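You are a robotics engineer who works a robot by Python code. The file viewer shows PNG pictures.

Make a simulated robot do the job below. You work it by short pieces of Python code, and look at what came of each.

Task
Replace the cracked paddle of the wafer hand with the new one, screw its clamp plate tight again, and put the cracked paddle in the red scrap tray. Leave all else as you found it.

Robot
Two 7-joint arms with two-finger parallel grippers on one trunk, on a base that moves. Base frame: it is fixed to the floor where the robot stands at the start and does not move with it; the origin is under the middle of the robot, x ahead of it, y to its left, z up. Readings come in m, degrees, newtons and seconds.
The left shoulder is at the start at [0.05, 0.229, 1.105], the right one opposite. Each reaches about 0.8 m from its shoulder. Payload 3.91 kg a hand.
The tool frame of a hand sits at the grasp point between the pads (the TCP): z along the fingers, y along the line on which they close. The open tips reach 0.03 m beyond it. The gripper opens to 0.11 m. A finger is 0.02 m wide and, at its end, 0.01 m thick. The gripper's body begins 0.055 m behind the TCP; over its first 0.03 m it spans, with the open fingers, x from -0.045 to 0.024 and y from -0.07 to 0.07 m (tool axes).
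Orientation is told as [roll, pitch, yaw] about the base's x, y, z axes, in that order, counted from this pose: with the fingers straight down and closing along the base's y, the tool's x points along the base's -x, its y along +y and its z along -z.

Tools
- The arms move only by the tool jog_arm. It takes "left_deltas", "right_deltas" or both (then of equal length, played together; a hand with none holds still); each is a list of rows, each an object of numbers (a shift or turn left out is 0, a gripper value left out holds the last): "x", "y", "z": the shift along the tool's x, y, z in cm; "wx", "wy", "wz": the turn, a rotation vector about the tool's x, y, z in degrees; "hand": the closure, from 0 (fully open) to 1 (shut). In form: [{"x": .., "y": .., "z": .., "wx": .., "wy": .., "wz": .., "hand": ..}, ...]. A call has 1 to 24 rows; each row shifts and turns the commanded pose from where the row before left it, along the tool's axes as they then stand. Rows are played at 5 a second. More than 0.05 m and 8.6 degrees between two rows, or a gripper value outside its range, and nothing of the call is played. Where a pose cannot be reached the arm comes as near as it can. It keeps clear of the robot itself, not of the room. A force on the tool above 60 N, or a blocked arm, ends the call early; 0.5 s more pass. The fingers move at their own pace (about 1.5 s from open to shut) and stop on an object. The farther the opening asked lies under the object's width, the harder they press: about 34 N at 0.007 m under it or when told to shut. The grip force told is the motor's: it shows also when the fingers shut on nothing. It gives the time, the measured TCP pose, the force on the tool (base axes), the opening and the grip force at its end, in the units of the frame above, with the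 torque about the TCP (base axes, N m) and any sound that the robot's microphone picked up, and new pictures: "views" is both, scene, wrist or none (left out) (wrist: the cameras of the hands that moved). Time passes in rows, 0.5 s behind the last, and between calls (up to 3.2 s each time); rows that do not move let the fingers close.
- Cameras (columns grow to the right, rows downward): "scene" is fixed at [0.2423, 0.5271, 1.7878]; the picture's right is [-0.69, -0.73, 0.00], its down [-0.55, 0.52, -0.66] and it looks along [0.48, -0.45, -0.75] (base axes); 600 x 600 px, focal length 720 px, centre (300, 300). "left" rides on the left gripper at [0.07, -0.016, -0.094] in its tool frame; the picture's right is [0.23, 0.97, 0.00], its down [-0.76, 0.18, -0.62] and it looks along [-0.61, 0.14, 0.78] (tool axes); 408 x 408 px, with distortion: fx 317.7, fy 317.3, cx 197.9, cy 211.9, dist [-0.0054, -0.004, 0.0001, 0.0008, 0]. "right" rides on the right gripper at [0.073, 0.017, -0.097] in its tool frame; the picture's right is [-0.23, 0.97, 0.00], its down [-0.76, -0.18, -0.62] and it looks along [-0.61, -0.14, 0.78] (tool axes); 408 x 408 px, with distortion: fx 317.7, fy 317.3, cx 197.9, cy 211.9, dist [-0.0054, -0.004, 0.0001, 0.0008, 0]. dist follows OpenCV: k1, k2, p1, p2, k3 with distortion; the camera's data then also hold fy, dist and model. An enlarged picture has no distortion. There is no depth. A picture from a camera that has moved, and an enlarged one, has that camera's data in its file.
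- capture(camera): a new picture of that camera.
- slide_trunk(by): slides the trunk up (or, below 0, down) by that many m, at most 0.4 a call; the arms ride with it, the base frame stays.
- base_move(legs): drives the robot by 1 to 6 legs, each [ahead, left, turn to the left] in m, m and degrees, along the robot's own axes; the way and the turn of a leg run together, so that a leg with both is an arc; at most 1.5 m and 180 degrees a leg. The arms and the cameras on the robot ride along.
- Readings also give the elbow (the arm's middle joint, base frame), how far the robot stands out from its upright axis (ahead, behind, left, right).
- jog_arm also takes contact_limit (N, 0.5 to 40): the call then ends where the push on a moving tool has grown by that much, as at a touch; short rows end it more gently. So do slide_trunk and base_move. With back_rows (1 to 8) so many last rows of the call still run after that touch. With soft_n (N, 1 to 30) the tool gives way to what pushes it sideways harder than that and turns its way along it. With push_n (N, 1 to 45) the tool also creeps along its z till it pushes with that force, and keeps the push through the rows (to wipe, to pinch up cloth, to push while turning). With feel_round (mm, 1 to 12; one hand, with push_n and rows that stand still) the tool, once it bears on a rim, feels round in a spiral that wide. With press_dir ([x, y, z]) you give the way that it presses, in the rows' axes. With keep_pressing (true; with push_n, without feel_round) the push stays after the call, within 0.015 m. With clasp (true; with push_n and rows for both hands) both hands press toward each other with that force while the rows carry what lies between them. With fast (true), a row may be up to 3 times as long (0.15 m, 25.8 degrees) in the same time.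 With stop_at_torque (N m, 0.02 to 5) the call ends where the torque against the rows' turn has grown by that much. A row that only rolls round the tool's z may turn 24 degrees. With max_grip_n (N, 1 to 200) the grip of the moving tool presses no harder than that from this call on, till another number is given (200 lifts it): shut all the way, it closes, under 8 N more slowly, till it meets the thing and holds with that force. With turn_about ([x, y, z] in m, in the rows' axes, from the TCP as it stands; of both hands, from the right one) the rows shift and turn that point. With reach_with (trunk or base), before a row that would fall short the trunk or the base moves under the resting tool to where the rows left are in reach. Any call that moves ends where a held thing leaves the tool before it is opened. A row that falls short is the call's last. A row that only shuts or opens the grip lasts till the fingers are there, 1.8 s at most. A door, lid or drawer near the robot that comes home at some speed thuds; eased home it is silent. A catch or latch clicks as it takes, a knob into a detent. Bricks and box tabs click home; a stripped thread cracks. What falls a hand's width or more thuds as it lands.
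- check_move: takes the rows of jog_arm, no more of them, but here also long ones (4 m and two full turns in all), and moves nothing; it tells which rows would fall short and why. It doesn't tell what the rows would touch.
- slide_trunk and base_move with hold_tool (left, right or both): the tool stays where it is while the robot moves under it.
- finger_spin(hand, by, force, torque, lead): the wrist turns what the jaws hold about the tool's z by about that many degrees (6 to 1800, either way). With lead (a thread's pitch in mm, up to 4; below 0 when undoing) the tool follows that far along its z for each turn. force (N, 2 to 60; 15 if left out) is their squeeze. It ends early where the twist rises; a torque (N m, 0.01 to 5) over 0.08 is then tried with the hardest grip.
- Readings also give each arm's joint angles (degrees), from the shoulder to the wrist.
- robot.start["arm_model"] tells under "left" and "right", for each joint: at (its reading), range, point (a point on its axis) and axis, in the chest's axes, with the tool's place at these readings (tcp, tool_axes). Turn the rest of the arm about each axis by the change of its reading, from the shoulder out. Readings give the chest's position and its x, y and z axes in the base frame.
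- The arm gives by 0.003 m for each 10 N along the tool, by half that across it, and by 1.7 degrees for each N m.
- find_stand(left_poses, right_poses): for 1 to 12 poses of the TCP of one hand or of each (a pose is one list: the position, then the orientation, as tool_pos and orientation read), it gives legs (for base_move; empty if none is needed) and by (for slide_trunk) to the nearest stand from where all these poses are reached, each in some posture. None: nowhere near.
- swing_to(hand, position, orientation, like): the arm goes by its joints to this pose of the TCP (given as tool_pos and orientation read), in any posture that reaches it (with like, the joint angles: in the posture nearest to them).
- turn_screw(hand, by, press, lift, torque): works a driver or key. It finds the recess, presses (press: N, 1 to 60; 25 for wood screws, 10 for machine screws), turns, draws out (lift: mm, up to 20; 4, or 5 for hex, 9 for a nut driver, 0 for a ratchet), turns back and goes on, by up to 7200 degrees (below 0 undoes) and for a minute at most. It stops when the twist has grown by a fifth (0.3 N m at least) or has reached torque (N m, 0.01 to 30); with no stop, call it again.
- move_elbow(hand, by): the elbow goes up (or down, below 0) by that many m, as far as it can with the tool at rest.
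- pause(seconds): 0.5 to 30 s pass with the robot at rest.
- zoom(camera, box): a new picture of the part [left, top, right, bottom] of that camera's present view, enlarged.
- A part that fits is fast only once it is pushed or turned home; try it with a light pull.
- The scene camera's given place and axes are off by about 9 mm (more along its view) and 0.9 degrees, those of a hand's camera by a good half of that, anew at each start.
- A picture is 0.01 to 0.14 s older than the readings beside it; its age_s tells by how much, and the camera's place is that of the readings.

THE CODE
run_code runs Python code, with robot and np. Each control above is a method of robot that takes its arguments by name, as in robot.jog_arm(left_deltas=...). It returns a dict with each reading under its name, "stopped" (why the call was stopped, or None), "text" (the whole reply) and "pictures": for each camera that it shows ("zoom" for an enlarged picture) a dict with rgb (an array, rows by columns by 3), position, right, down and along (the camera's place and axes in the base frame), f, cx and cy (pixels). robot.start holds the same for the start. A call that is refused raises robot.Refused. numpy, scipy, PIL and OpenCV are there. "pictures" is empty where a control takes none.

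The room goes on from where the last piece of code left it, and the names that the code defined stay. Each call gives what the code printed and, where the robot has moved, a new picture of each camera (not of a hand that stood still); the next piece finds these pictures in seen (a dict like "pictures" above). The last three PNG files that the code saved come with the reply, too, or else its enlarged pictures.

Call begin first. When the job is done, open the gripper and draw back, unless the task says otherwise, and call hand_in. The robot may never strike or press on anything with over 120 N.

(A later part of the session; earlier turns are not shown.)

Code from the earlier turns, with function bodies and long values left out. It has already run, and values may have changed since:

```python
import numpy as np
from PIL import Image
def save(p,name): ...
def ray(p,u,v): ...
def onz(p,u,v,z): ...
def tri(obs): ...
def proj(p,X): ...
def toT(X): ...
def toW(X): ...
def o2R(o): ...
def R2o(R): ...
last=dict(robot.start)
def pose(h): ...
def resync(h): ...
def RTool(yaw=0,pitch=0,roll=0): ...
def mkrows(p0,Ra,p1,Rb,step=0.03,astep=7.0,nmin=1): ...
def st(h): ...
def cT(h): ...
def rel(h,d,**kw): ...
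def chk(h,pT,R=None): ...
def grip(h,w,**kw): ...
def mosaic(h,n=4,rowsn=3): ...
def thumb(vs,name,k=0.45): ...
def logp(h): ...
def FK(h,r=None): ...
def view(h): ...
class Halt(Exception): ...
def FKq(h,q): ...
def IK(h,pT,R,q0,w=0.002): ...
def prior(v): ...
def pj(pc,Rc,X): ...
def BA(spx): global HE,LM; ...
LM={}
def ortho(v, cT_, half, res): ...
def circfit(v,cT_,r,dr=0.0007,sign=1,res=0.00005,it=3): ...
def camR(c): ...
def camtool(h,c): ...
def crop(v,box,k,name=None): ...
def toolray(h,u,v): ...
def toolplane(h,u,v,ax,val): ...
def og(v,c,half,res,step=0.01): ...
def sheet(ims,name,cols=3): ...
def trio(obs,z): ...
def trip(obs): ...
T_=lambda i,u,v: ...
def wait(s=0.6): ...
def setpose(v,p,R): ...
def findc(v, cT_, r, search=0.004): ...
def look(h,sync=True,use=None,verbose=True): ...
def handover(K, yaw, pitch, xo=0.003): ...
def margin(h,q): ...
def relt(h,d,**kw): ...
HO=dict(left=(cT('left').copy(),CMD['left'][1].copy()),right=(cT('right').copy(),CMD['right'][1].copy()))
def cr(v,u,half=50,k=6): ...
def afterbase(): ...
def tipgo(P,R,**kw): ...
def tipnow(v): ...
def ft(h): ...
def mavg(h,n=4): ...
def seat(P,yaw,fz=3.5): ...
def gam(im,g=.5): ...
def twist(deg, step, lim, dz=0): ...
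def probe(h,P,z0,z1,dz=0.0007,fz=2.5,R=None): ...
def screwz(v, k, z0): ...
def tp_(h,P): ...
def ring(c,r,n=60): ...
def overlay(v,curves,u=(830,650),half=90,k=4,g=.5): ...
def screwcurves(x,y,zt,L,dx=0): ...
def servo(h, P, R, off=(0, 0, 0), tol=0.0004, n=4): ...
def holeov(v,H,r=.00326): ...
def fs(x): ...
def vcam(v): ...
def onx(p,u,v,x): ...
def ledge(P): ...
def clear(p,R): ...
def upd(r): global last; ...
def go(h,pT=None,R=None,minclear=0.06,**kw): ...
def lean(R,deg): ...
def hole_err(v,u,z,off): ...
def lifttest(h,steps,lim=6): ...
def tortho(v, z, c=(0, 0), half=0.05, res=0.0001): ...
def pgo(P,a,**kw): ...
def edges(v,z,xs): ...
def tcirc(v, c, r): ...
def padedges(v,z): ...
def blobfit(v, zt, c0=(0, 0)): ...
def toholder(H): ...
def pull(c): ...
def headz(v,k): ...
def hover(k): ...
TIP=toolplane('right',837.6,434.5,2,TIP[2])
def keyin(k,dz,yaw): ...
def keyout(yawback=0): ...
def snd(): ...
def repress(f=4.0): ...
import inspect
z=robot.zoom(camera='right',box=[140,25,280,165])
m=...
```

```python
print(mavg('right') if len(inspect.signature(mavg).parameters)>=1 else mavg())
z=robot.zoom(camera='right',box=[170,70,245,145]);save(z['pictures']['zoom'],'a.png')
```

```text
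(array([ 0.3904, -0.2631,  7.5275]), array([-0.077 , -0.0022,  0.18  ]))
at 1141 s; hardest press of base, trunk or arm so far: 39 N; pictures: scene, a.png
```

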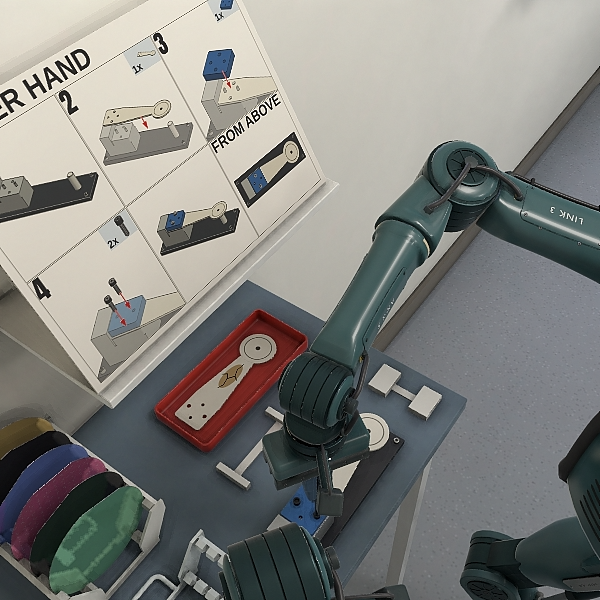

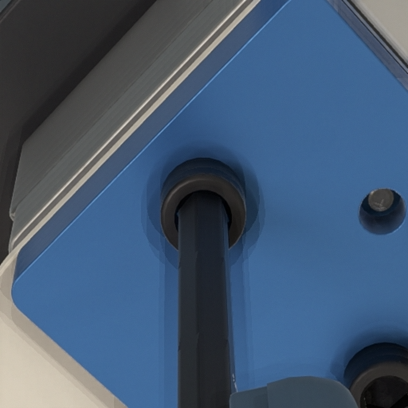

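```python
rel('right',[0,0,0.0008],quiet=True)
for i in range(6):
    twist(3,1.5,0.5)
    F,M=mavg('right',4);print('   mean',np.round(F,1),np.round(M,3))
    if M[2]>0.235: break
z=robot.zoom(camera='right',box=[170,70,245,145]);save(z['pictures']['zoom'],'a.png')
```

```text
yaw -32.5 -> -35.5 None [1.73 0.97 3.3 ] [-0.06 -0.01  0.23] 0.0046 []
   mean [1.2 0.6 3.4] [-0.012 -0.033  0.155]
yaw -35.8 -> -38.7 None [-0.08  0.63  2.8 ] [-0.05 -0.01  0.25] 0.0046 []
   mean [0.1 0.7 3.3] [-0.013 -0.013  0.152]
yaw -39.0 -> -41.5 None [0.12 0.59 3.5 ] [-0.06 -0.04  0.25] 0.0046 []
   mean [0.6 0.2 3.4] [-0.051 -0.023  0.148]
yaw -41.9 -> -44.4 None [ 1.31 -0.57  3.  ] [-0.01  0.01  0.26] 0.0046 []
   mean [ 0.9 -0.1  3.3] [-0.043 -0.009  0.175]
yaw -44.6 -> -47.5 None [1.43 0.52 4.8 ] [-0.08 -0.06  0.26] 0.0046 []
   mean [ 1.2 -0.5  5.2] [-0.108 -0.019  0.19 ]
yaw -47.8 -> -50.4 None [ 0.88 -0.18  2.6 ] [-0.07 -0.01  0.25] 0.0046 []
   mean [0.5 0.  3.2] [-0.04   0.016  0.22 ]
at 1158 s; hardest press of base, trunk or arm so far: 39 N; pictures: scene, right, a.png
```

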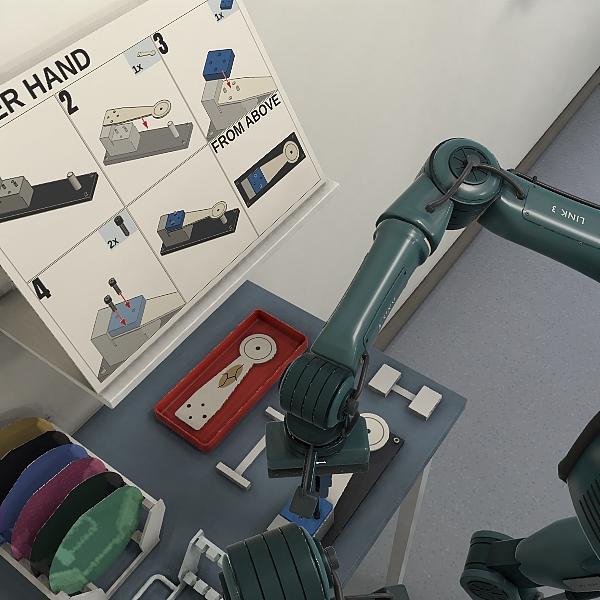

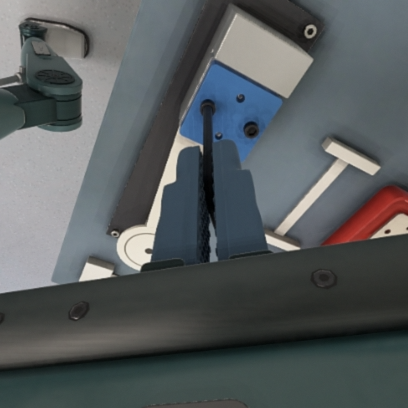

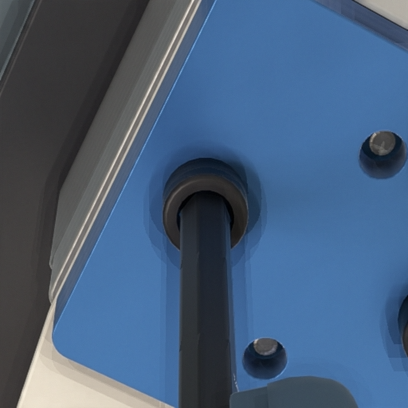

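```python
twist(-6,3,0.5)
keyout()
tipgo((0.585,0.1525,0.945),RTool(-20),quiet=True)
v=look('right')
print(headz(v,'F'),headz(v,'B'))
z=robot.zoom(camera='right',box=[140,25,280,165]);save(z['pictures']['zoom'],'b.png')
```

```text
yaw -50.6 -> -45.5 None [1.45 0.62 3.4 ] [ 0.01 -0.05 -0.01] 0.0046 []
(array([ 0.372 , -0.1777, -0.4   ]), array([ 0.0392, -0.008 , -0.01  ]))
view 116 ['bFR', 'dL', 'dR', 'od'] rms px 0.38 tool [0.5873 0.1515 1.04  ] [  0.03  -0.3  -20.02] vs cmd [-0.41 -0.09  0.47] [-0.08 -0.3  -0.02] vs read [0.4 0.6 0.1]
0.9157 0.9164
at 1162 s; hardest press of base, trunk or arm so far: 39 N; pictures: scene, right, b.png
```

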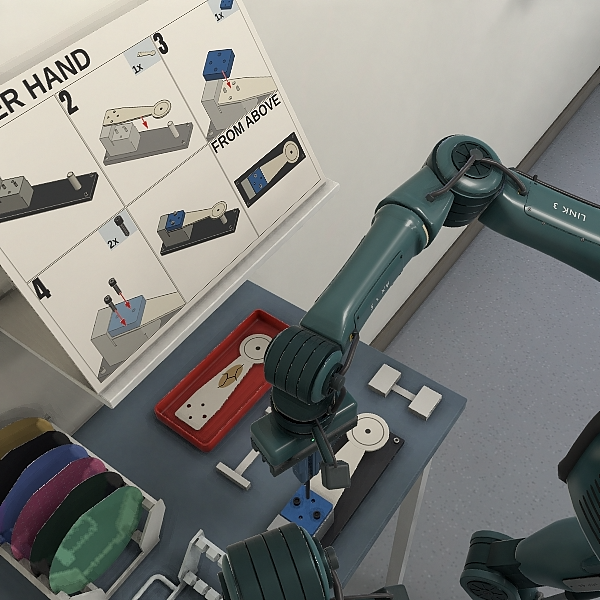

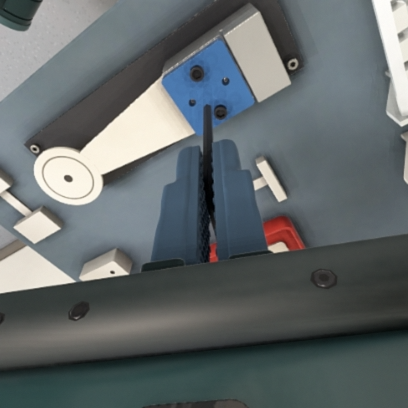

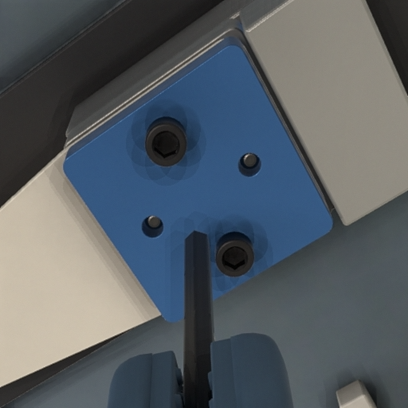

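```python
tipgo((0.595,0.1525,0.94),RTool(28),quiet=True)
d=keyin('B',0,28);st('right')
if d>0.0045:
    for i in range(12):
        twist(2,1,0.5)
        m=ft('right')[1][2]
        if m>0.235: break
```

```text
servo ['bFL', 'dL', 'dR'] err mm [ 0.62  1.1  -0.75] ori [ 0.01  0.08 28.22]
servo ['bFL', 'dL', 'dR'] err mm [ 0.47 -0.35  0.35] ori [ 0.    0.07 28.21]
servo ['bFL', 'dL', 'dR'] err mm [ 0.34 -0.3   0.24] ori [-0.01  0.07 28.21]
0.0 [ 0.0252 -0.0766  0.03  ]
-0.001 [ 0.1819 -0.1595 -0.15  ]
-0.002 [ 0.3431 -0.0188  2.28  ]
-0.003 [ 0.0033 -0.1844  4.09  ]
depth 3.0000000000000027
right T [0.603  0.1538 1.0108] ori [ 0.1  0.  28.2] err mm [-2.6 -0.   2.6] deg [-0.1  0.  -0.2] F [-0.2 -0.4  5. ] M [-0.05 -0.02  0.04] w 0.0045 g 33.8 q [102.0, 3.7, -97.5, 79.0, -77.0, 85.7, -116.9] elb [ 0.59 -0.14  1.22]
at 1171 s; hardest press of base, trunk or arm so far: 39 N; pictures: scene, right, 2707_zoom.png, 2708_zoom.png, 2709_zoom.png
```

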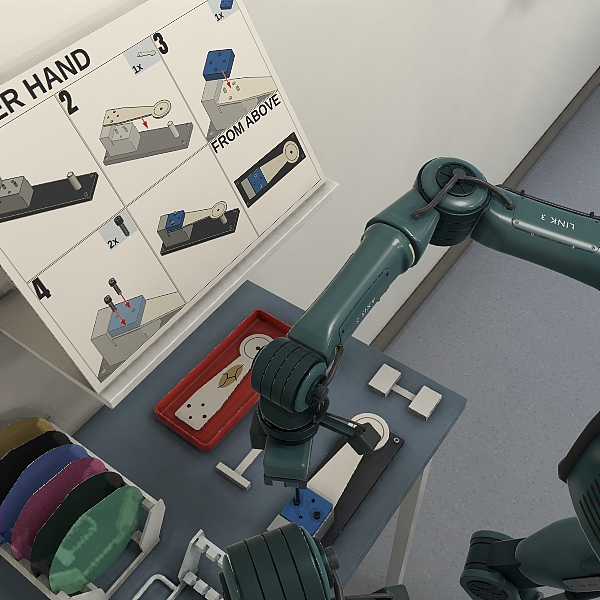

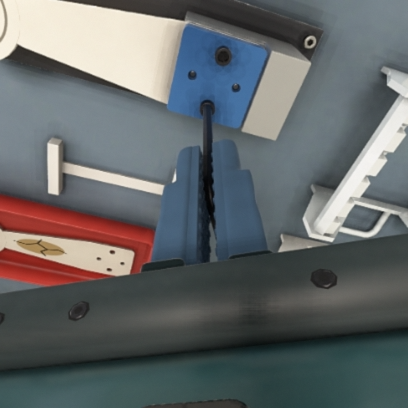

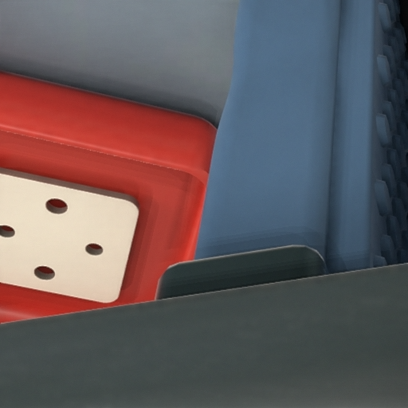

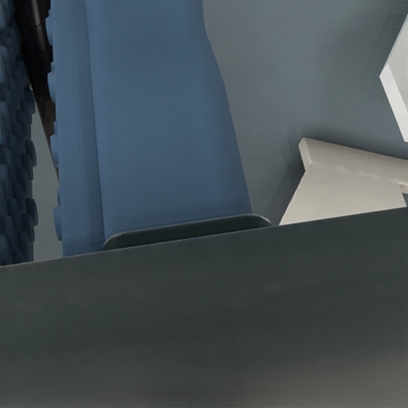

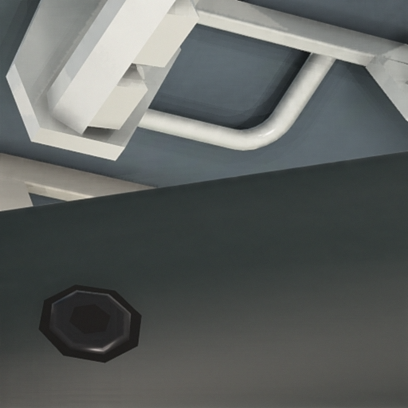

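```python
z=robot.zoom(camera='right',box=[170,70,245,145]);save(z['pictures']['zoom'],'a.png')
for a in (-3,-3,3,3,3,3):
    twist(a,1.5,0.5)
    if ft('right')[0][2]<1.5: break
st('right')
z=robot.zoom(camera='right',box=[170,70,245,145]);save(z['pictures']['zoom'],'b.png')
```

```text
yaw 28.2 -> 31.2 None [1.51 0.92 1.2 ] [ 0.04 -0.08  0.02] 0.0045 []
right T [0.604  0.1539 1.0094] ori [ 0.  -0.2 31.2] err mm [-1.5 -0.   1.2] deg [-0.  -0.2 -0.2] F [1.5 0.9 1.2] M [ 0.04 -0.08  0.02] w 0.0045 g 34.3 q [101.7, 3.6, -97.5, 78.8, -77.3, 85.7, -120.0] elb [ 0.59 -0.15  1.22]
at 1172 s; hardest press of base, trunk or arm so far: 39 N; pictures: scene, right, a.png, b.png
```

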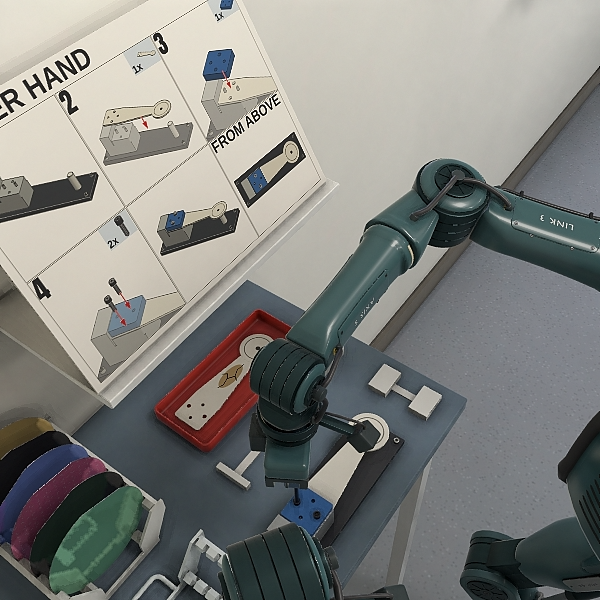

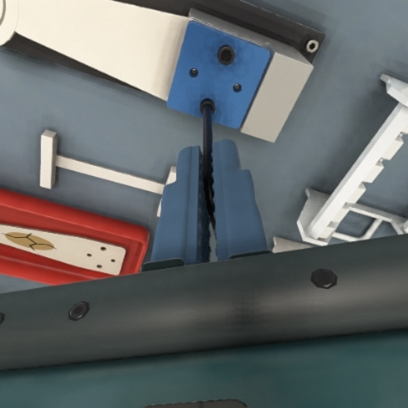

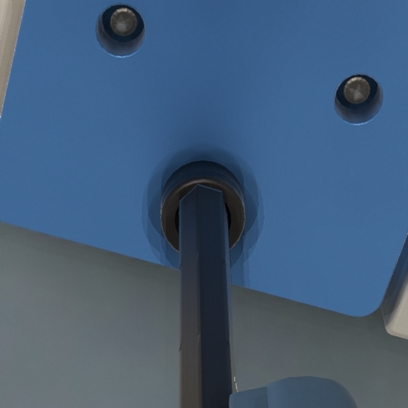

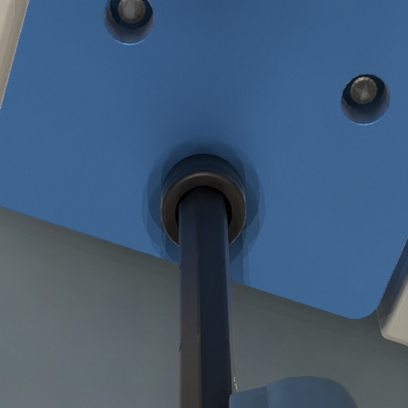

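```python
rel('right',[-0.0007,0,0],quiet=True)
repress(4.5);repress(4.5);st('right')
for i in range(12):
    twist(3,1.5,0.5)
    m=ft('right')[1][2]
    if m>0.24: break
```

```text
press [2.7 0.8 1.6]
press [2.8 0.6 4.3]
right T [0.6048 0.1539 1.0064] ori [ 0.  -0.4 31.3] err mm [-0.  -0.   1.2] deg [-0.  -0.4 -0.3] F [3.1 1.1 3.6] M [ 0.06 -0.2   0.  ] w 0.0045 g 34.3 q [101.6, 3.7, -97.6, 79.3, -77.7, 85.4, -119.8] elb [ 0.59 -0.15  1.22]
yaw 31.3 -> 28.3 None [ 1.37 -0.28  5.  ] [-0.01 -0.18  0.05] 0.0045 []
yaw 28.3 -> 25.5 None [2.47 0.11 3.4 ] [-0.02 -0.15 -0.01] 0.0045 []
yaw 25.5 -> 23.0 None [ 2.41 -0.18  5.3 ] [-0.03 -0.16  0.14] 0.0045 []
yaw 23.0 -> 20.1 None [ 2.65 -0.03  4.1 ] [-0.09 -0.14  0.21] 0.0046 []
yaw 20.1 -> 17.1 None [3.1  0.19 5.3 ] [-0.1  -0.1   0.23] 0.0046 []
yaw 17.1 -> 13.8 None [3.81 0.14 4.8 ] [-0.09 -0.11  0.28] 0.0046 []
at 1181 s; hardest press of base, trunk or arm so far: 39 N; pictures: scene, right
```

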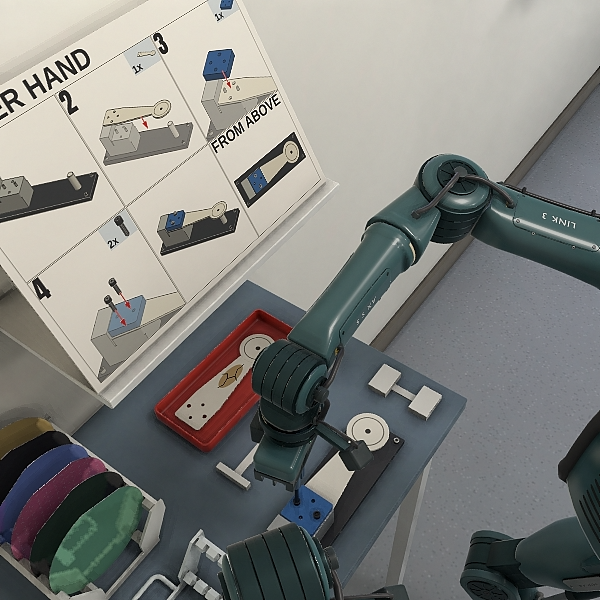

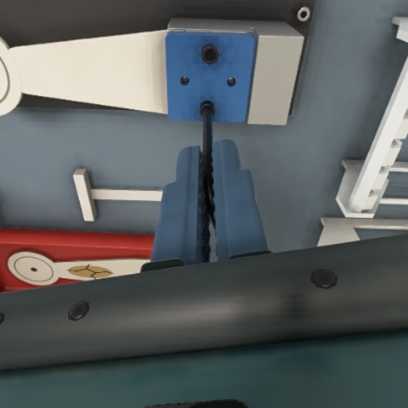

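```python
twist(-6,3,0.5)
rel('right',[0.001,0,0],quiet=True)
keyout()
tipgo((0.585,0.1525,0.945),RTool(10),quiet=True)
v=look('right')
print(headz(v,'F'),headz(v,'B'))
z=robot.zoom(camera='right',box=[140,25,280,165]);save(z['pictures']['zoom'],'b.png')
tipgo((0.575,0.07,0.96),RTool(20),quiet=True)
z=robot.zoom(camera='right',box=[30,0,350,320]);save(z['pictures']['zoom'],'c.png')
```

```text
yaw 13.8 -> 19.1 None [ 1.15 -0.85  4.3 ] [-0.08 -0.08 -0.04] 0.0045 []
(array([ 0.9019, -0.0814,  0.3   ]), array([-0.0294,  0.006 ,  0.03  ]))
view 120 ['bFL', 'dL', 'dR', 'od'] rms px 0.39 tool [0.5878 0.1531 1.0388] [-0.03  0.28 10.41] vs cmd [-0.03  0.06 -0.69] [-0.08  0.27  0.41] vs read [-0.2 -0.2 -1.1]
0.91665 0.91625
at 1186 s; hardest press of base, trunk or arm so far: 39 N; pictures: scene, right, b.png, c.png
```

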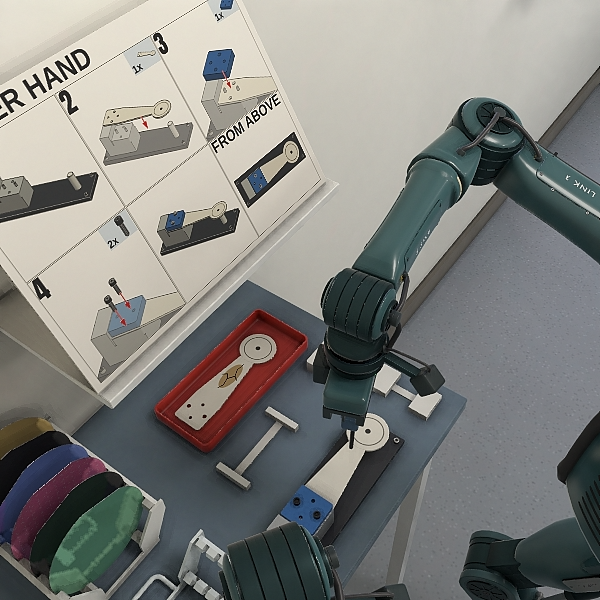

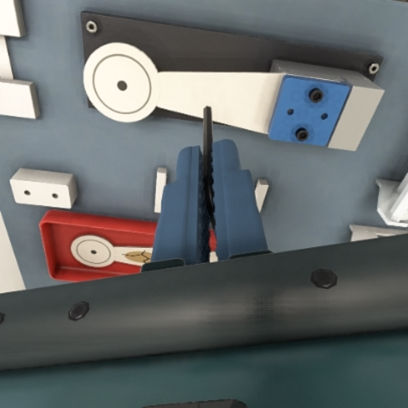

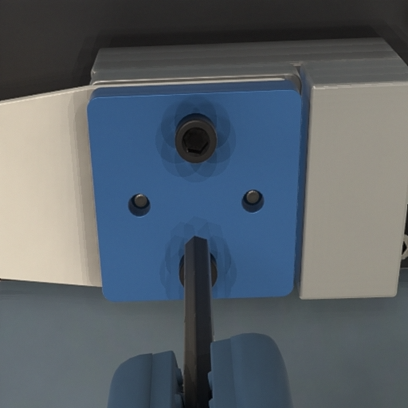

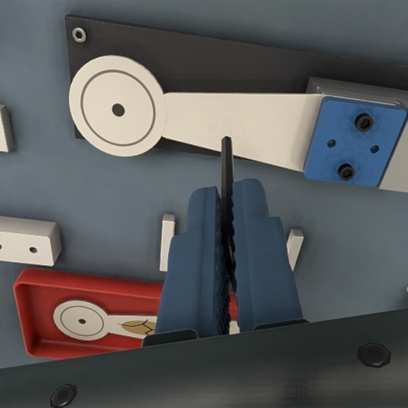

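```python
go('right',(0.56,0.03,1.10),RTool(25))
go('right',(0.56,-0.08,1.11),RTool(30))
r=upd(robot.base_move(legs=[[0,0,-17.3]]));print(r['stopped'])
afterbase()
print(last['text'][:1800])
```

```text
right T [0.5584 0.0298 1.1006] ori [ 0.1 -0.3 25.4] err mm [-1.6 -0.2  0.6] deg [-0.1 -0.3 -0.4] F [ 0.6 -0.9 -1.2] M [-0.01 -0.05  0.01] w 0.0045 g 33.8 q [114.0, 25.7, -91.2, 107.1, -66.9, 92.3, -106.4] elb [ 0.59 -0.27  1.27]
right T [ 0.5596 -0.0824  1.109 ] ori [ 0.  -0.2 30.3] err mm [-0.4 -2.4 -1. ] deg [-0.  -0.2 -0.3] F [-0.3  0.5 -0.8] M [-0.03  0.03  0.01] w 0.0045 g 33.9 q [115.8, 46.8, -89.5, 121.1, -65.1, 97.0, -117.0] elb [ 0.56 -0.38  1.25]
None
base [ 0.183 -0.032] 0.09999999999999964 stands [0.429, 0.295, 0.563, 0.5]
left T [0.5648 0.2505 1.1198] ori [-0.1  0.1 10.6] err mm [0. 0. 0.] deg [0. 0. 0.] F [-0.5 -0.2 -0.6] M [-0.02  0.    0.01] w 0.0154 g 0.1 q [121.7, 63.6, -98.1, 113.0, -68.7, 103.1, -118.5] elb [0.37 0.46 1.23]
right T [ 0.5296 -0.1896  1.1097] ori [ 0.1  0.  13.1] err mm [0. 0. 0.] deg [0. 0. 0.] F [-0.2  0.  -0.1] M [-0.02  0.01 -0.03] w 0.0045 g 34.3 q [115.6, 46.7, -89.5, 120.9, -64.9, 97.1, -117.1] elb [ 0.44 -0.47  1.25]
time_s: 1190.6
left_tool_pos: [0.5035, 0.3581, 1.1198]
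left_orientation: [-0.1, 0.1, 22.1]
left_ft_force: [-0.5, -0.3, -0.6]
left_mean force: [0.13, 0.03, 0.34]
left_moment: [-0.02, 0.0, 0.01]
left_width: 0.0154
left_grasp_force: 0.1
left_joint angles: [121.7, 63.6, -98.1, 113.0, -68.7, 103.1, -118.5]
left_elbow: [0.267, 0.5286, 1.2341]
right_tool_pos: [0.5568, -0.0802, 1.1097]
right_orientation: [0.1, 0.0, 24.6]
right_ft_force: [-0.2, 0.0, -0.1]
right_mean force: [-0.13, -0.44, -0.25]
right_moment: [-0.02, 0.01, -0.03]
right_width: 0.0045
right_grasp_force: 34.3
right_joint angles: [115.6, 46.7, -89.5, 120.9, -64.9, 97.1, -117.1]
right_elbow: [0.5229, -0.3765, 1.254]
trunk travel left (down, up): [-0.375, 0.128]
robot x, y, heading: [0.1857, 0.0051, 11.6]
stands out: [0.429, 0.295, 0.563, 0.5]
chest position: [0.1867, 0.0051, 1.1545]
chest axes: [[0.9797, 0.2003, 0.0], [-0.2003, 0.9797, 0.0], [0.0, 0.0, 1.0]]
hardest press of base, trunk or arm so far: 39 N
stops so far: 1
at 1191 s; hardest press of base, trunk or arm so far: 39 N; pictures: scene, right, left
```

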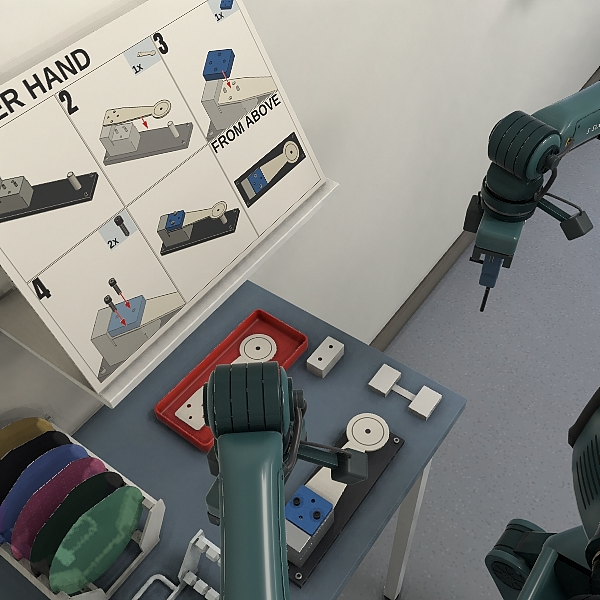

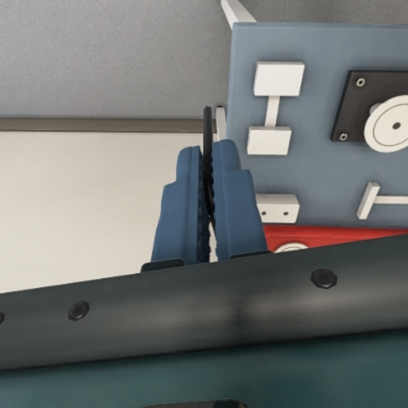

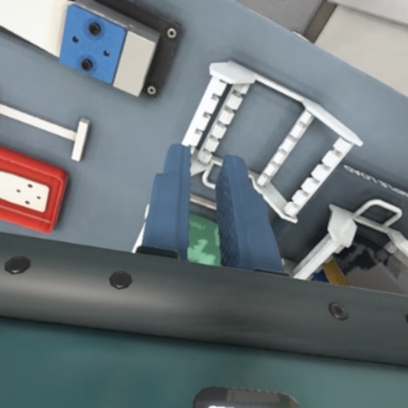

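```python
pL,RL=HO['left'];pR,RR=HO['right']
print(handover((0.62,-0.06,1.03),-60,-55))
go('left',(0.57,0.10,1.08),RTool(-30,-30))
grip('left',0.02,max_grip_n=200)
go('left',pL-toT(RL[:,2])*0.06,RL)
go('right',pR-toT(RR[:,2])*0.08,RR)
```

```text
(array([ 0.5963, -0.019 ,  1.0033]), array([[-0.3801,  0.749 ,  0.5428],
       [ 0.4296,  0.6626, -0.6135],
       [-0.8192,  0.    , -0.5736]]), array([ 0.6226, -0.0585,  1.03  ]), array([[-0.749 , -0.5428, -0.3801],
       [-0.6626,  0.6135,  0.4296],
       [-0.    ,  0.5736, -0.8192]]))
left T [0.5691 0.0994 1.0793] ori [  0.2 -30.  -30.1] err mm [-0.9 -0.6 -0.7] deg [-0.1 -0.   0.1] F [-0.5  0.7  0.5] M [ 0.01 -0.    0.02] w 0.0154 g 0.0 q [112.7, 54.9, -93.7, 134.5, -93.8, 72.4, -127.3] elb [0.41 0.44 1.23]
left T [0.5692 0.0994 1.0793] ori [  0.2 -30.  -30. ] err mm [-0.8 -0.6 -0.7] deg [-0.2 -0.   0. ] F [-0.8  0.2  0.4] M [-0.02  0.   -0.02] w 0.0206 g 0.0 q [112.7, 54.9, -93.7, 134.5, -93.8, 72.4, -127.3] elb [0.41 0.44 1.23]
left T [0.5723 0.0227 1.0377] ori [ -0.2 -55.1 -59.7] err mm [ 0.6 -0.9 -0.1] deg [-0.  -0.1 -0.2] F [ 0.2 -0.6  0. ] M [ 0.02  0.04 -0.01] w 0.0206 g 0.0 q [95.0, 57.8, -97.7, 136.5, -117.5, 35.1, -146.5] elb [0.42 0.45 1.17]
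right T [ 0.6433 -0.0961  1.0944] ori [35.1  0.  29.9] err mm [-0.   0.3 -0.6] deg [-0.1 -0.1  0.1] F [-0.4  0.2  0.1] M [ 0.02 -0.    0.  ] w 0.0045 g 34.0 q [96.9, 32.9, -83.5, 84.7, -52.9, 86.2, -155.2] elb [ 0.5  -0.41  1.19]
at 1197 s; hardest press of base, trunk or arm so far: 39 N; pictures: scene, right, left
```

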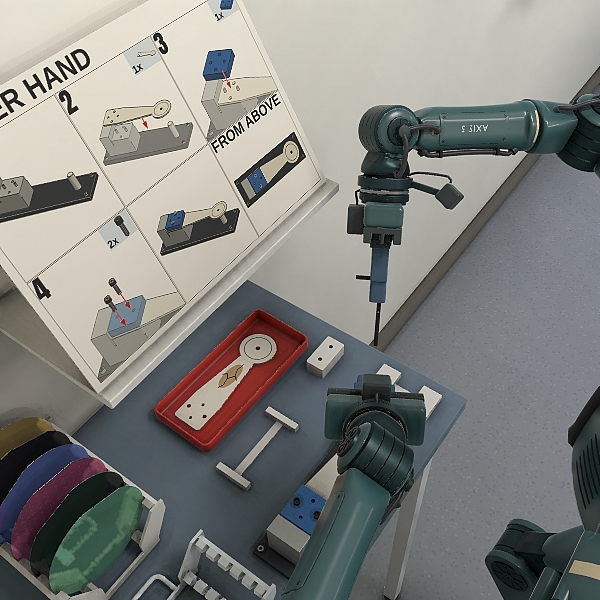

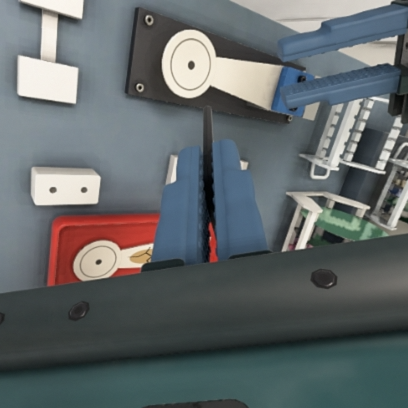

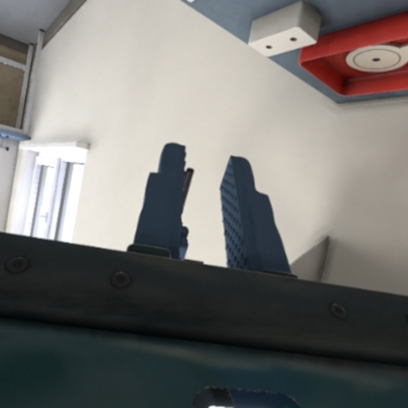

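```python
go('right',pR,RR,step=0.02)
tipW=toW(pR)+RR@TIP
pL2=toT(tipW-RL@np.array([0.044,0,0.0237]));print(pL2,pL,RL.T@toW(pL2-pL))
go('left',pL2-toT(RL[:,2])*0.02,RL,step=0.015)
wait()
z=robot.zoom(camera='left',box=[110,60,310,260]);save(z['pictures']['zoom'],'a.png')
z=robot.zoom(camera='right',box=[130,60,290,220]);save(z['pictures']['zoom'],'b.png')
```

```text
right T [ 0.6193 -0.0577  1.0291] ori [35.   0.2 29.8] err mm [-1.  -1.1 -0.4] deg [-0.   0.   0.3] F [0.5 0.6 0.2] M [ 0.02  0.01 -0.02] w 0.0045 g 34.2 q [90.7, 30.8, -86.1, 91.7, -59.0, 76.4, -151.4] elb [ 0.51 -0.4   1.16]
[ 0.5937 -0.0161  1.0017] [ 0.5963 -0.019   1.0033] [ 0.0035 -0.0009 -0.0022]
left T [ 0.5863 -0.0016  1.013 ] ori [ -0.4 -55.  -59.6] err mm [ 0.9  0.3 -0.2] deg [ 0.1 -0.  -0.2] F [ 0.3  0.1 -0.4] M [ 0.02 -0.02  0.02] w 0.0206 g 0.1 q [90.3, 51.1, -98.2, 132.2, -126.5, 35.0, -140.7] elb [0.44 0.42 1.16]
at 1199 s; hardest press of base, trunk or arm so far: 39 N; pictures: scene, right, left, a.png, b.png
```

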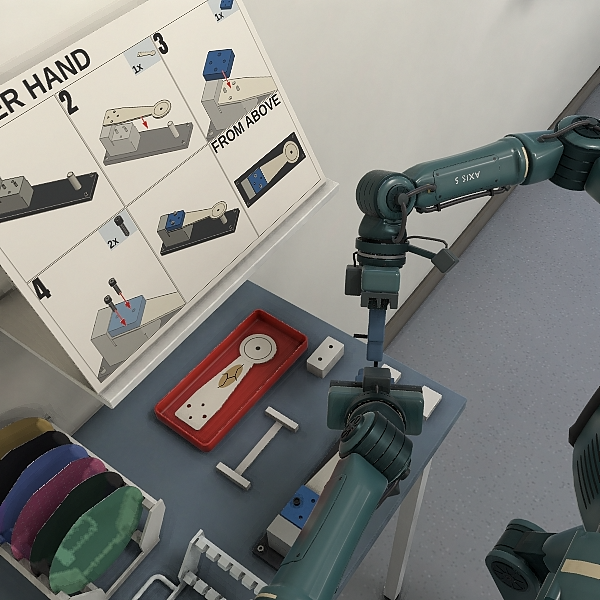

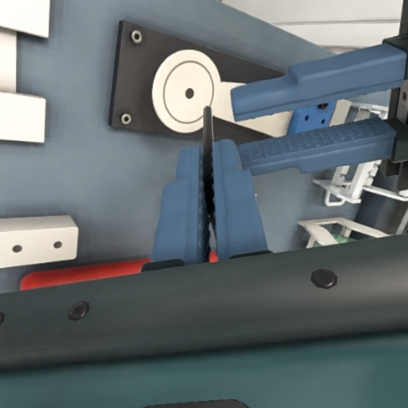

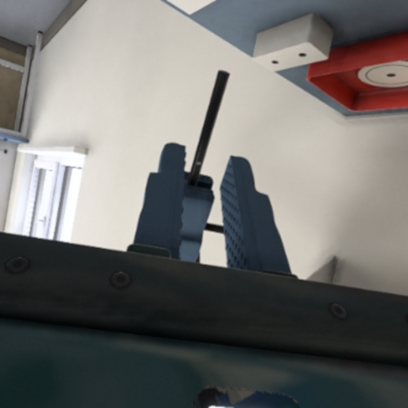

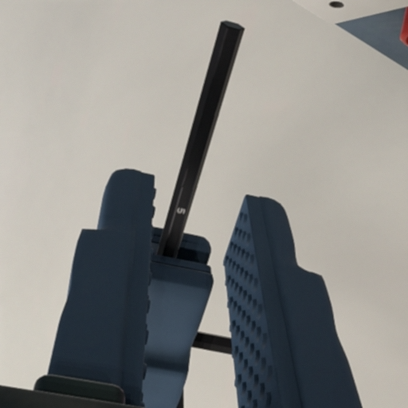

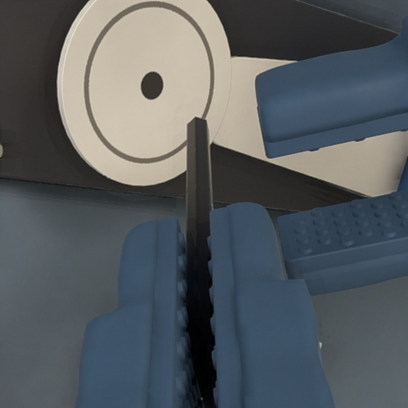

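```python
from PIL import ImageDraw
z=robot.zoom(camera='left',box=[110,60,310,260]);pz=z['pictures']['zoom'];print({k:v for k,v in pz.items() if k!='rgb'})
p,R=pose('left')
def pjp(pic,Pw):
    d=np.atleast_2d(Pw)-np.array(pic['position']);a=d@np.array(pic['along'])
    return np.c_[pic['cx']+pic['f']*(d@np.array(pic['right']))/a,pic['cy']+pic['f']*(d@np.array(pic['down']))/a]
im=Image.fromarray(pz['rgb']).resize((816,816));dr=ImageDraw.Draw(im)
t,Q=HE['left']
C=dict(pz);C['position']=p+R@t
pts=np.array([[0.044,0,.0437],[0,0,.0437],[-.018,0,.0437],[-.049,0,.0437],[-.049,.03,.0437]])
for u in pjp(pz,p+pts@R.T):
    dr.ellipse([u[0]*2-3,u[1]*2-3,u[0]*2+3,u[1]*2+3],fill='red')
im.save('a.png')
```

```text
{'position': array([0.4847, 0.1916, 1.0104]), 'right': array([ 0.6414,  0.7437, -0.1883]), 'down': array([0.0857, 0.1745, 0.9809]), 'along': array([ 0.7624, -0.6453,  0.0481]), 'f': 645.8, 'cx': 179.5, 'cy': 309.9, 'age_s': 0.119}
at 1199 s; hardest press of base, trunk or arm so far: 39 N; pictures: a.png
```

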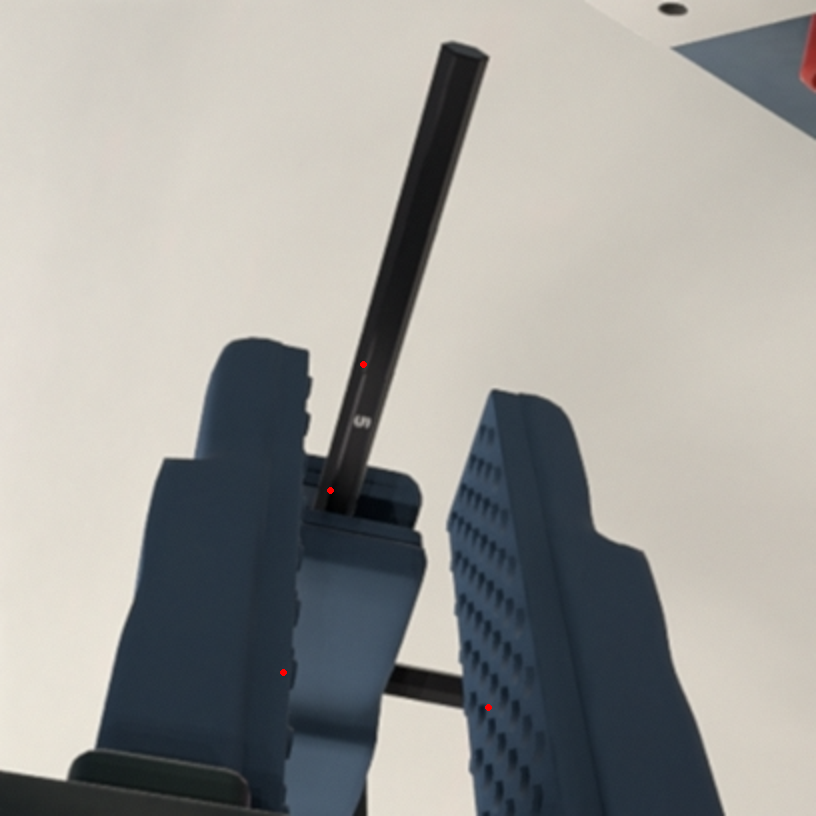

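```python
t,Q=HE['left']
def bpl(pic,u,zz):
    d=Q@np.array([(u[0]-pic['cx'])/pic['f'],(u[1]-pic['cy'])/pic['f'],1]);return t+d*(zz-t[2])/d[2]
for u in [(233,25),(170,255),(215,342)]:print(bpl(pz,u,0.0437))
go('left',pL2,RL,step=0.005,contact_limit=4)
wait()
z=robot.zoom(camera='left',box=[130,60,330,260]);pz=z['pictures']['zoom'];save(pz,'a.png')
z=robot.zoom(camera='right',box=[130,60,290,220]);save(z['pictures']['zoom'],'b.png')
```

```text
[ 0.0429 -0.0007  0.0437]
[-0.0191 -0.0013  0.0437]
[-0.0474  0.0191  0.0437]
left T [ 0.595  -0.015   1.0021] ori [ -0.4 -55.  -59.6] err mm [1.4 1.1 0.4] deg [ 0.1 -0.  -0.2] F [ 0.1 -0.4  0.8] M [-0.01 -0.01  0.01] w 0.0206 g 0.1 q [87.9, 47.6, -97.8, 129.7, -129.8, 35.3, -138.8] elb [0.46 0.42 1.15]
at 1201 s; hardest press of base, trunk or arm so far: 39 N; pictures: scene, left, a.png, b.png
```

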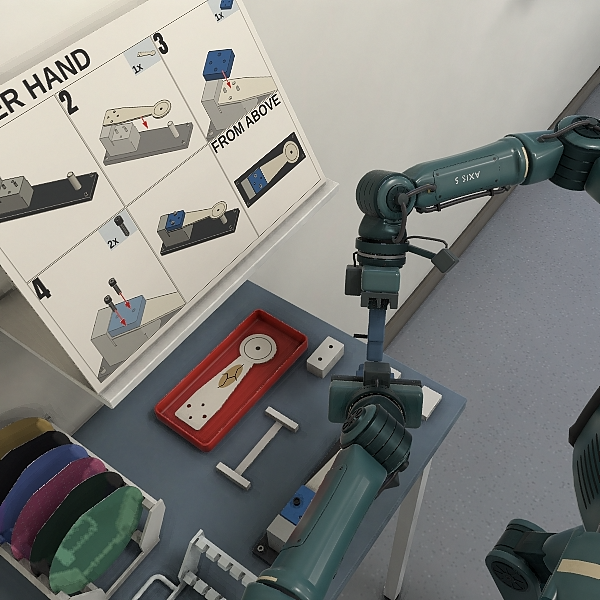

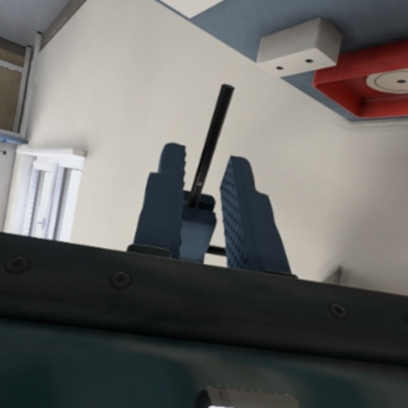

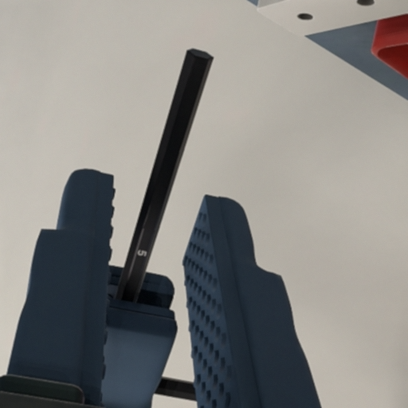

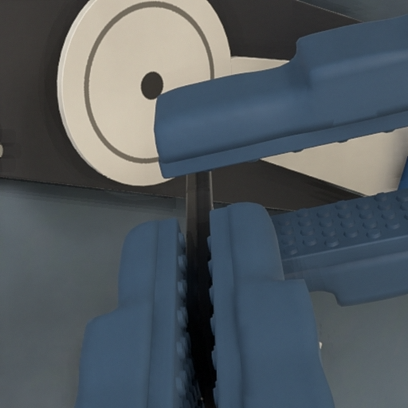

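```python
for u in [(199,52),(128,300)]:print(bpl(pz,u,0.0237))
relt('left',[0,-0.0009,0])
grip('left',0.010)
grip('left',0.0,max_grip_n=200)
wait();st('left');st('right')
```

```text
[ 0.0432 -0.0008  0.0237]
[-0.0193 -0.0013  0.0237]
left T [ 0.5928 -0.0166  1.0029] ori [ -0.4 -55.1 -59.5] err mm [-0.1 -0.   1.2] deg [-0.  -0.1 -0.3] F [-0.8 -0.3  0. ] M [-0.03  0.01  0.  ] w 0.0206 g 0.0 q [87.8, 47.6, -97.7, 129.8, -130.0, 35.5, -138.6] elb [0.46 0.42 1.15]
left T [ 0.5926 -0.0168  1.0029] ori [  0.1 -55.  -60. ] err mm [-0.3 -0.2  1.2] deg [-0.1 -0.   0. ] F [0.1 0.1 0.1] M [-0.   -0.01 -0.03] w 0.0107 g 0.0 q [87.7, 47.5, -97.7, 129.9, -130.4, 35.7, -138.5] elb [0.46 0.42 1.15]
left T [ 0.593  -0.0166  1.0028] ori [  0.4 -55.  -60.1] err mm [0.1 0.  1.1] deg [-0.3 -0.   0.1] F [ 1.2  0.6 -0.3] M [-0.01 -0.03 -0.06] w 0.0046 g 34.1 q [87.8, 47.5, -97.7, 129.8, -130.4, 35.7, -138.6] elb [0.46 0.42 1.15]
left T [ 0.593  -0.0165  1.0028] ori [  0.4 -55.  -60.1] err mm [0.1 0.1 1.1] deg [-0.3 -0.   0.1] F [1.3 0.3 0.5] M [ 0.05 -0.05 -0.01] w 0.0046 g 33.4 q [87.8, 47.5, -97.7, 129.8, -130.4, 35.7, -138.6] elb [0.46 0.42 1.15]
right T [ 0.6199 -0.0576  1.0294] ori [34.9  0.4 30. ] err mm [-0.5 -1.  -0.1] deg [0.1 0.3 0.2] F [-1.6 -1.9  0.5] M [-0.04  0.11  0.08] w 0.0045 g 33.9 q [90.7, 30.6, -86.1, 91.2, -58.8, 76.8, -151.6] elb [ 0.51 -0.4   1.16]
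at 1204 s; hardest press of base, trunk or arm so far: 39 N; pictures: scene, left
```

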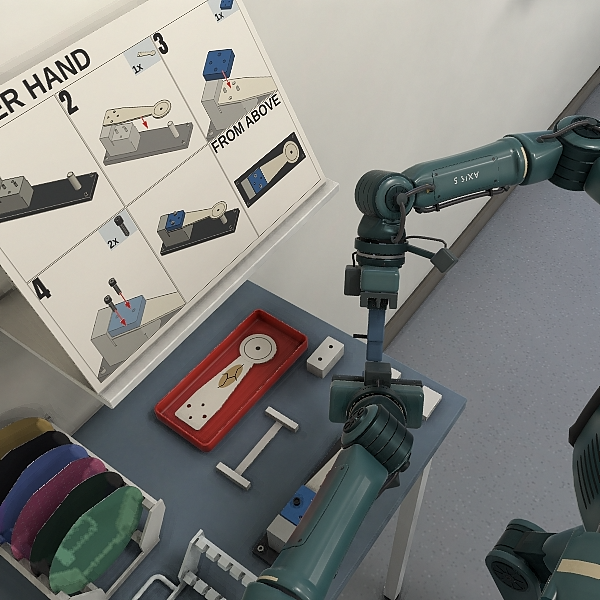

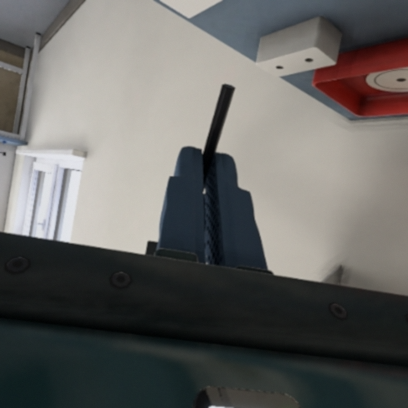

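```python
grip('right',0.02)
wait();st('left')
z=robot.zoom(camera='right',box=[110,60,310,260]);save(z['pictures']['zoom'],'a.png')
relt('right',[0,0,-0.02],step=0.005,contact_limit=4)
relt('right',[0,0,-0.06],step=0.02)
z=robot.zoom(camera='right',box=[110,60,310,260]);save(z['pictures']['zoom'],'b.png')
z=robot.zoom(camera='scene',box=[320,290,440,410]);save(z['pictures']['zoom'],'c.png')
```

```text
right T [ 0.6199 -0.0576  1.0295] ori [35.  -0.2 30. ] err mm [-0.5 -1.  -0. ] deg [ 0.  -0.2 -0.1] F [ 0.1 -0.2  0.6] M [ 0.01  0.03 -0.05] w 0.0206 g 0.2 q [90.6, 30.8, -86.0, 91.6, -59.0, 76.5, -151.7] elb [ 0.51 -0.4   1.16]
left T [ 0.5926 -0.0168  1.0028] ori [  0.1 -55.  -59.8] err mm [-0.3 -0.2  1.1] deg [-0.3  0.  -0.1] F [ 0.6 -0.2  0.2] M [-0.02 -0.02  0.03] w 0.0046 g 34.1 q [87.7, 47.5, -97.7, 129.9, -130.3, 35.7, -138.5] elb [0.46 0.41 1.15]
right T [ 0.625  -0.0666  1.0454] ori [35.  -0.2 30. ] err mm [-1.1 -0.1 -0.5] deg [ 0.  -0.2 -0.1] F [-0.2  0.5 -0.3] M [-0.   -0.01 -0.01] w 0.0206 g 0.0 q [91.9, 31.6, -84.7, 90.4, -57.7, 79.0, -152.3] elb [ 0.51 -0.41  1.17]
right T [ 0.6444 -0.0963  1.0948] ori [35.  -0.2 30. ] err mm [ 1.2  0.  -0.2] deg [ 0.  -0.2 -0.1] F [-0.3 -0.8 -0.2] M [-0.02 -0.01  0.01] w 0.0206 g 0.0 q [95.7, 32.9, -81.4, 84.9, -54.3, 87.1, -154.6] elb [ 0.51 -0.41  1.19]
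at 1208 s; hardest press of base, trunk or arm so far: 39 N; pictures: scene, right, a.png, b.png, c.png
```

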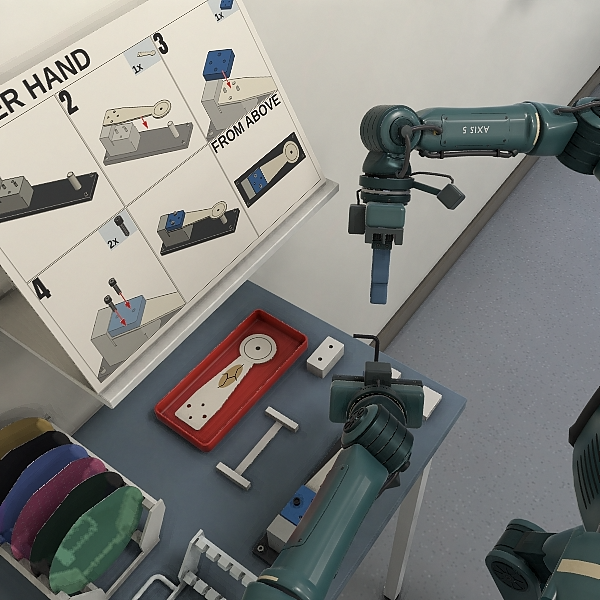

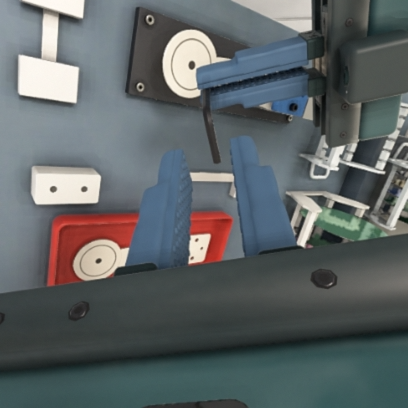

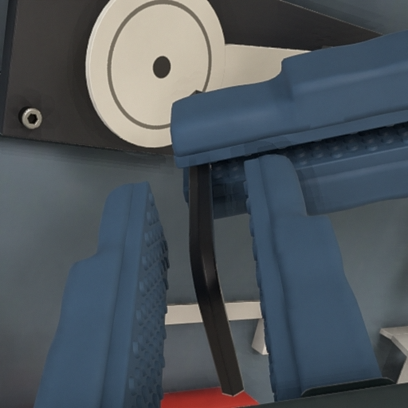

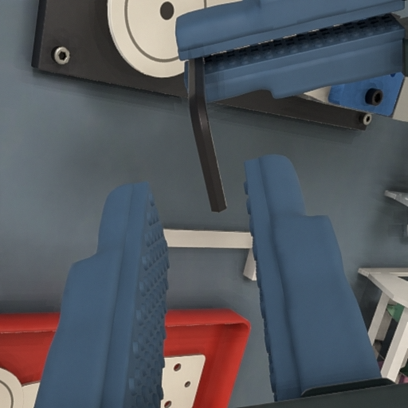

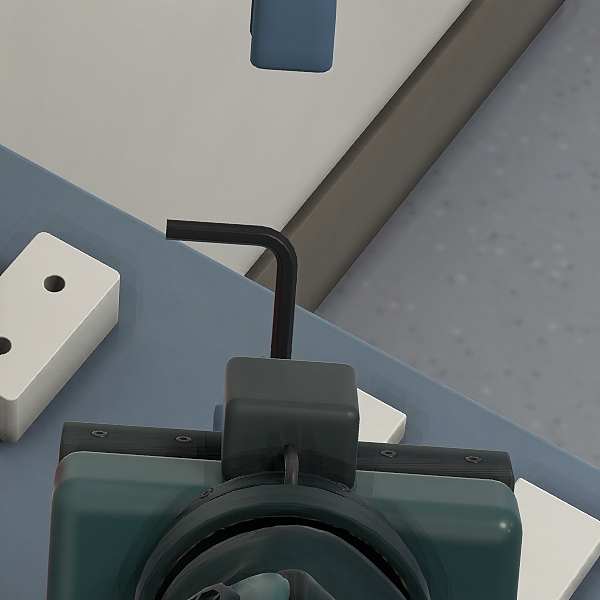

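```python
go('right',(0.58,-0.22,1.11),RTool(20))
go('right',(0.50,-0.36,1.10),RTool(0))
go('left',(0.58,-0.05,1.02),RTool(-30,-30))
go('left',(0.586,-0.1272,0.96),RTool(-0.5))
v=look('left')
z=robot.zoom(camera='left',box=[100,20,320,240]);save(z['pictures']['zoom'],'a.png')
print({k:np.round(toT(LM[k]),4) for k in LM})
```

```text
right T [ 0.5798 -0.2203  1.1083] ori [ 0.1 -0.1 19.6] err mm [-0.2 -0.3 -1.7] deg [-0.1 -0.1  0.4] F [-0.  -0.1  0.1] M [-0.01  0.02  0.  ] w 0.0206 g 0.0 q [112.4, 48.4, -90.0, 111.6, -69.7, 99.7, -134.6] elb [ 0.44 -0.48  1.24]
right T [ 0.4988 -0.361   1.1001] ori [0.1 0.  0.2] err mm [-1.2 -1.   0.1] deg [-0.1  0.  -0.2] F [-1.3 -0.5 -0.1] M [ 0.    0.   -0.04] w 0.0206 g 0.2 q [113.8, 79.8, -86.9, 126.2, -70.1, 108.5, -130.5] elb [ 0.3  -0.56  1.19]
left T [ 0.5797 -0.0494  1.0209] ori [ -0.3 -30.1 -29.9] err mm [-0.3  0.6  0.9] deg [ 0.2 -0.1 -0.1] F [-0.3 -1.   0. ] M [-0.01  0.   -0.01] w 0.0046 g 34.1 q [98.1, 22.7, -92.3, 122.0, -111.9, 76.6, -106.9] elb [0.52 0.3  1.2 ]
left T [ 0.5873 -0.1267  0.9592] ori [-0.1  0.2 -0.3] err mm [ 1.3  0.5 -0.8] deg [ 0.1  0.2 -0.2] F [0.5 0.2 0.8] M [-0.02 -0.01 -0.02] w 0.0046 g 34.2 q [90.1, -0.9, -91.9, 84.6, -89.5, 88.1, -94.8] elb [0.54 0.17 1.16]
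view 121 ['bBR', 'bFR'] rms px 0.08 tool [ 0.5864 -0.1259  0.9597] [-0.08  0.07 -0.32] vs cmd [ 0.36  1.28 -0.29] [-0.08  0.07  0.18] vs read [-0.9  0.8  0.5]
{'bBL': array([0.6185, 0.2145, 0.8624]), 'bBR': array([ 0.6165, -0.0276,  0.8628]), 'bFL': array([0.5568, 0.2146, 0.8632]), 'bFR': array([ 0.5545, -0.027 ,  0.8627]), 'dL': array([0.5872, 0.1665, 0.9108]), 'dR': array([0.587 , 0.1386, 0.9107]), 'h1': array([ 0.7245, -0.1086,  0.8718]), 'h2': array([ 0.7248, -0.0786,  0.8718]), 'nB': array([0.719 , 0.1873, 0.8631]), 'nF': array([0.687 , 0.1874, 0.8633]), 'nL': array([0.7033, 0.2014, 0.8631]), 'nR': array([0.703 , 0.1735, 0.863 ]), 'nd': array([0.7018, 0.0397, 0.8631]), 'od': array([0.5857, 0.0046, 0.9009]), 'pF': array([0.5712, 0.1526, 0.9107]), 'pB': array([0.6031, 0.1524, 0.9107]), 's1': array([ 0.7247, -0.1085,  0.8778]), 'qR': array([ 0.6733, -0.0434,  0.8578]), 'qL': array([ 0.6736, -0.0154,  0.8578]), 'qF': array([ 0.6575, -0.0292,  0.8578]), 'qB': array([ 0.6895, -0.0295,  0.8578]), 'tF': array([0.5711, 0.1526, 0.8983]), 'tB': array([0.603 , 0.1523, 0.8982]), 'oF': array([0.5711, 0.1526, 0.9007]), 'oB': array([0.6031, 0.1524, 0.9007])}
at 1215 s; hardest press of base, trunk or arm so far: 39 N; pictures: scene, right, left, a.png
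```

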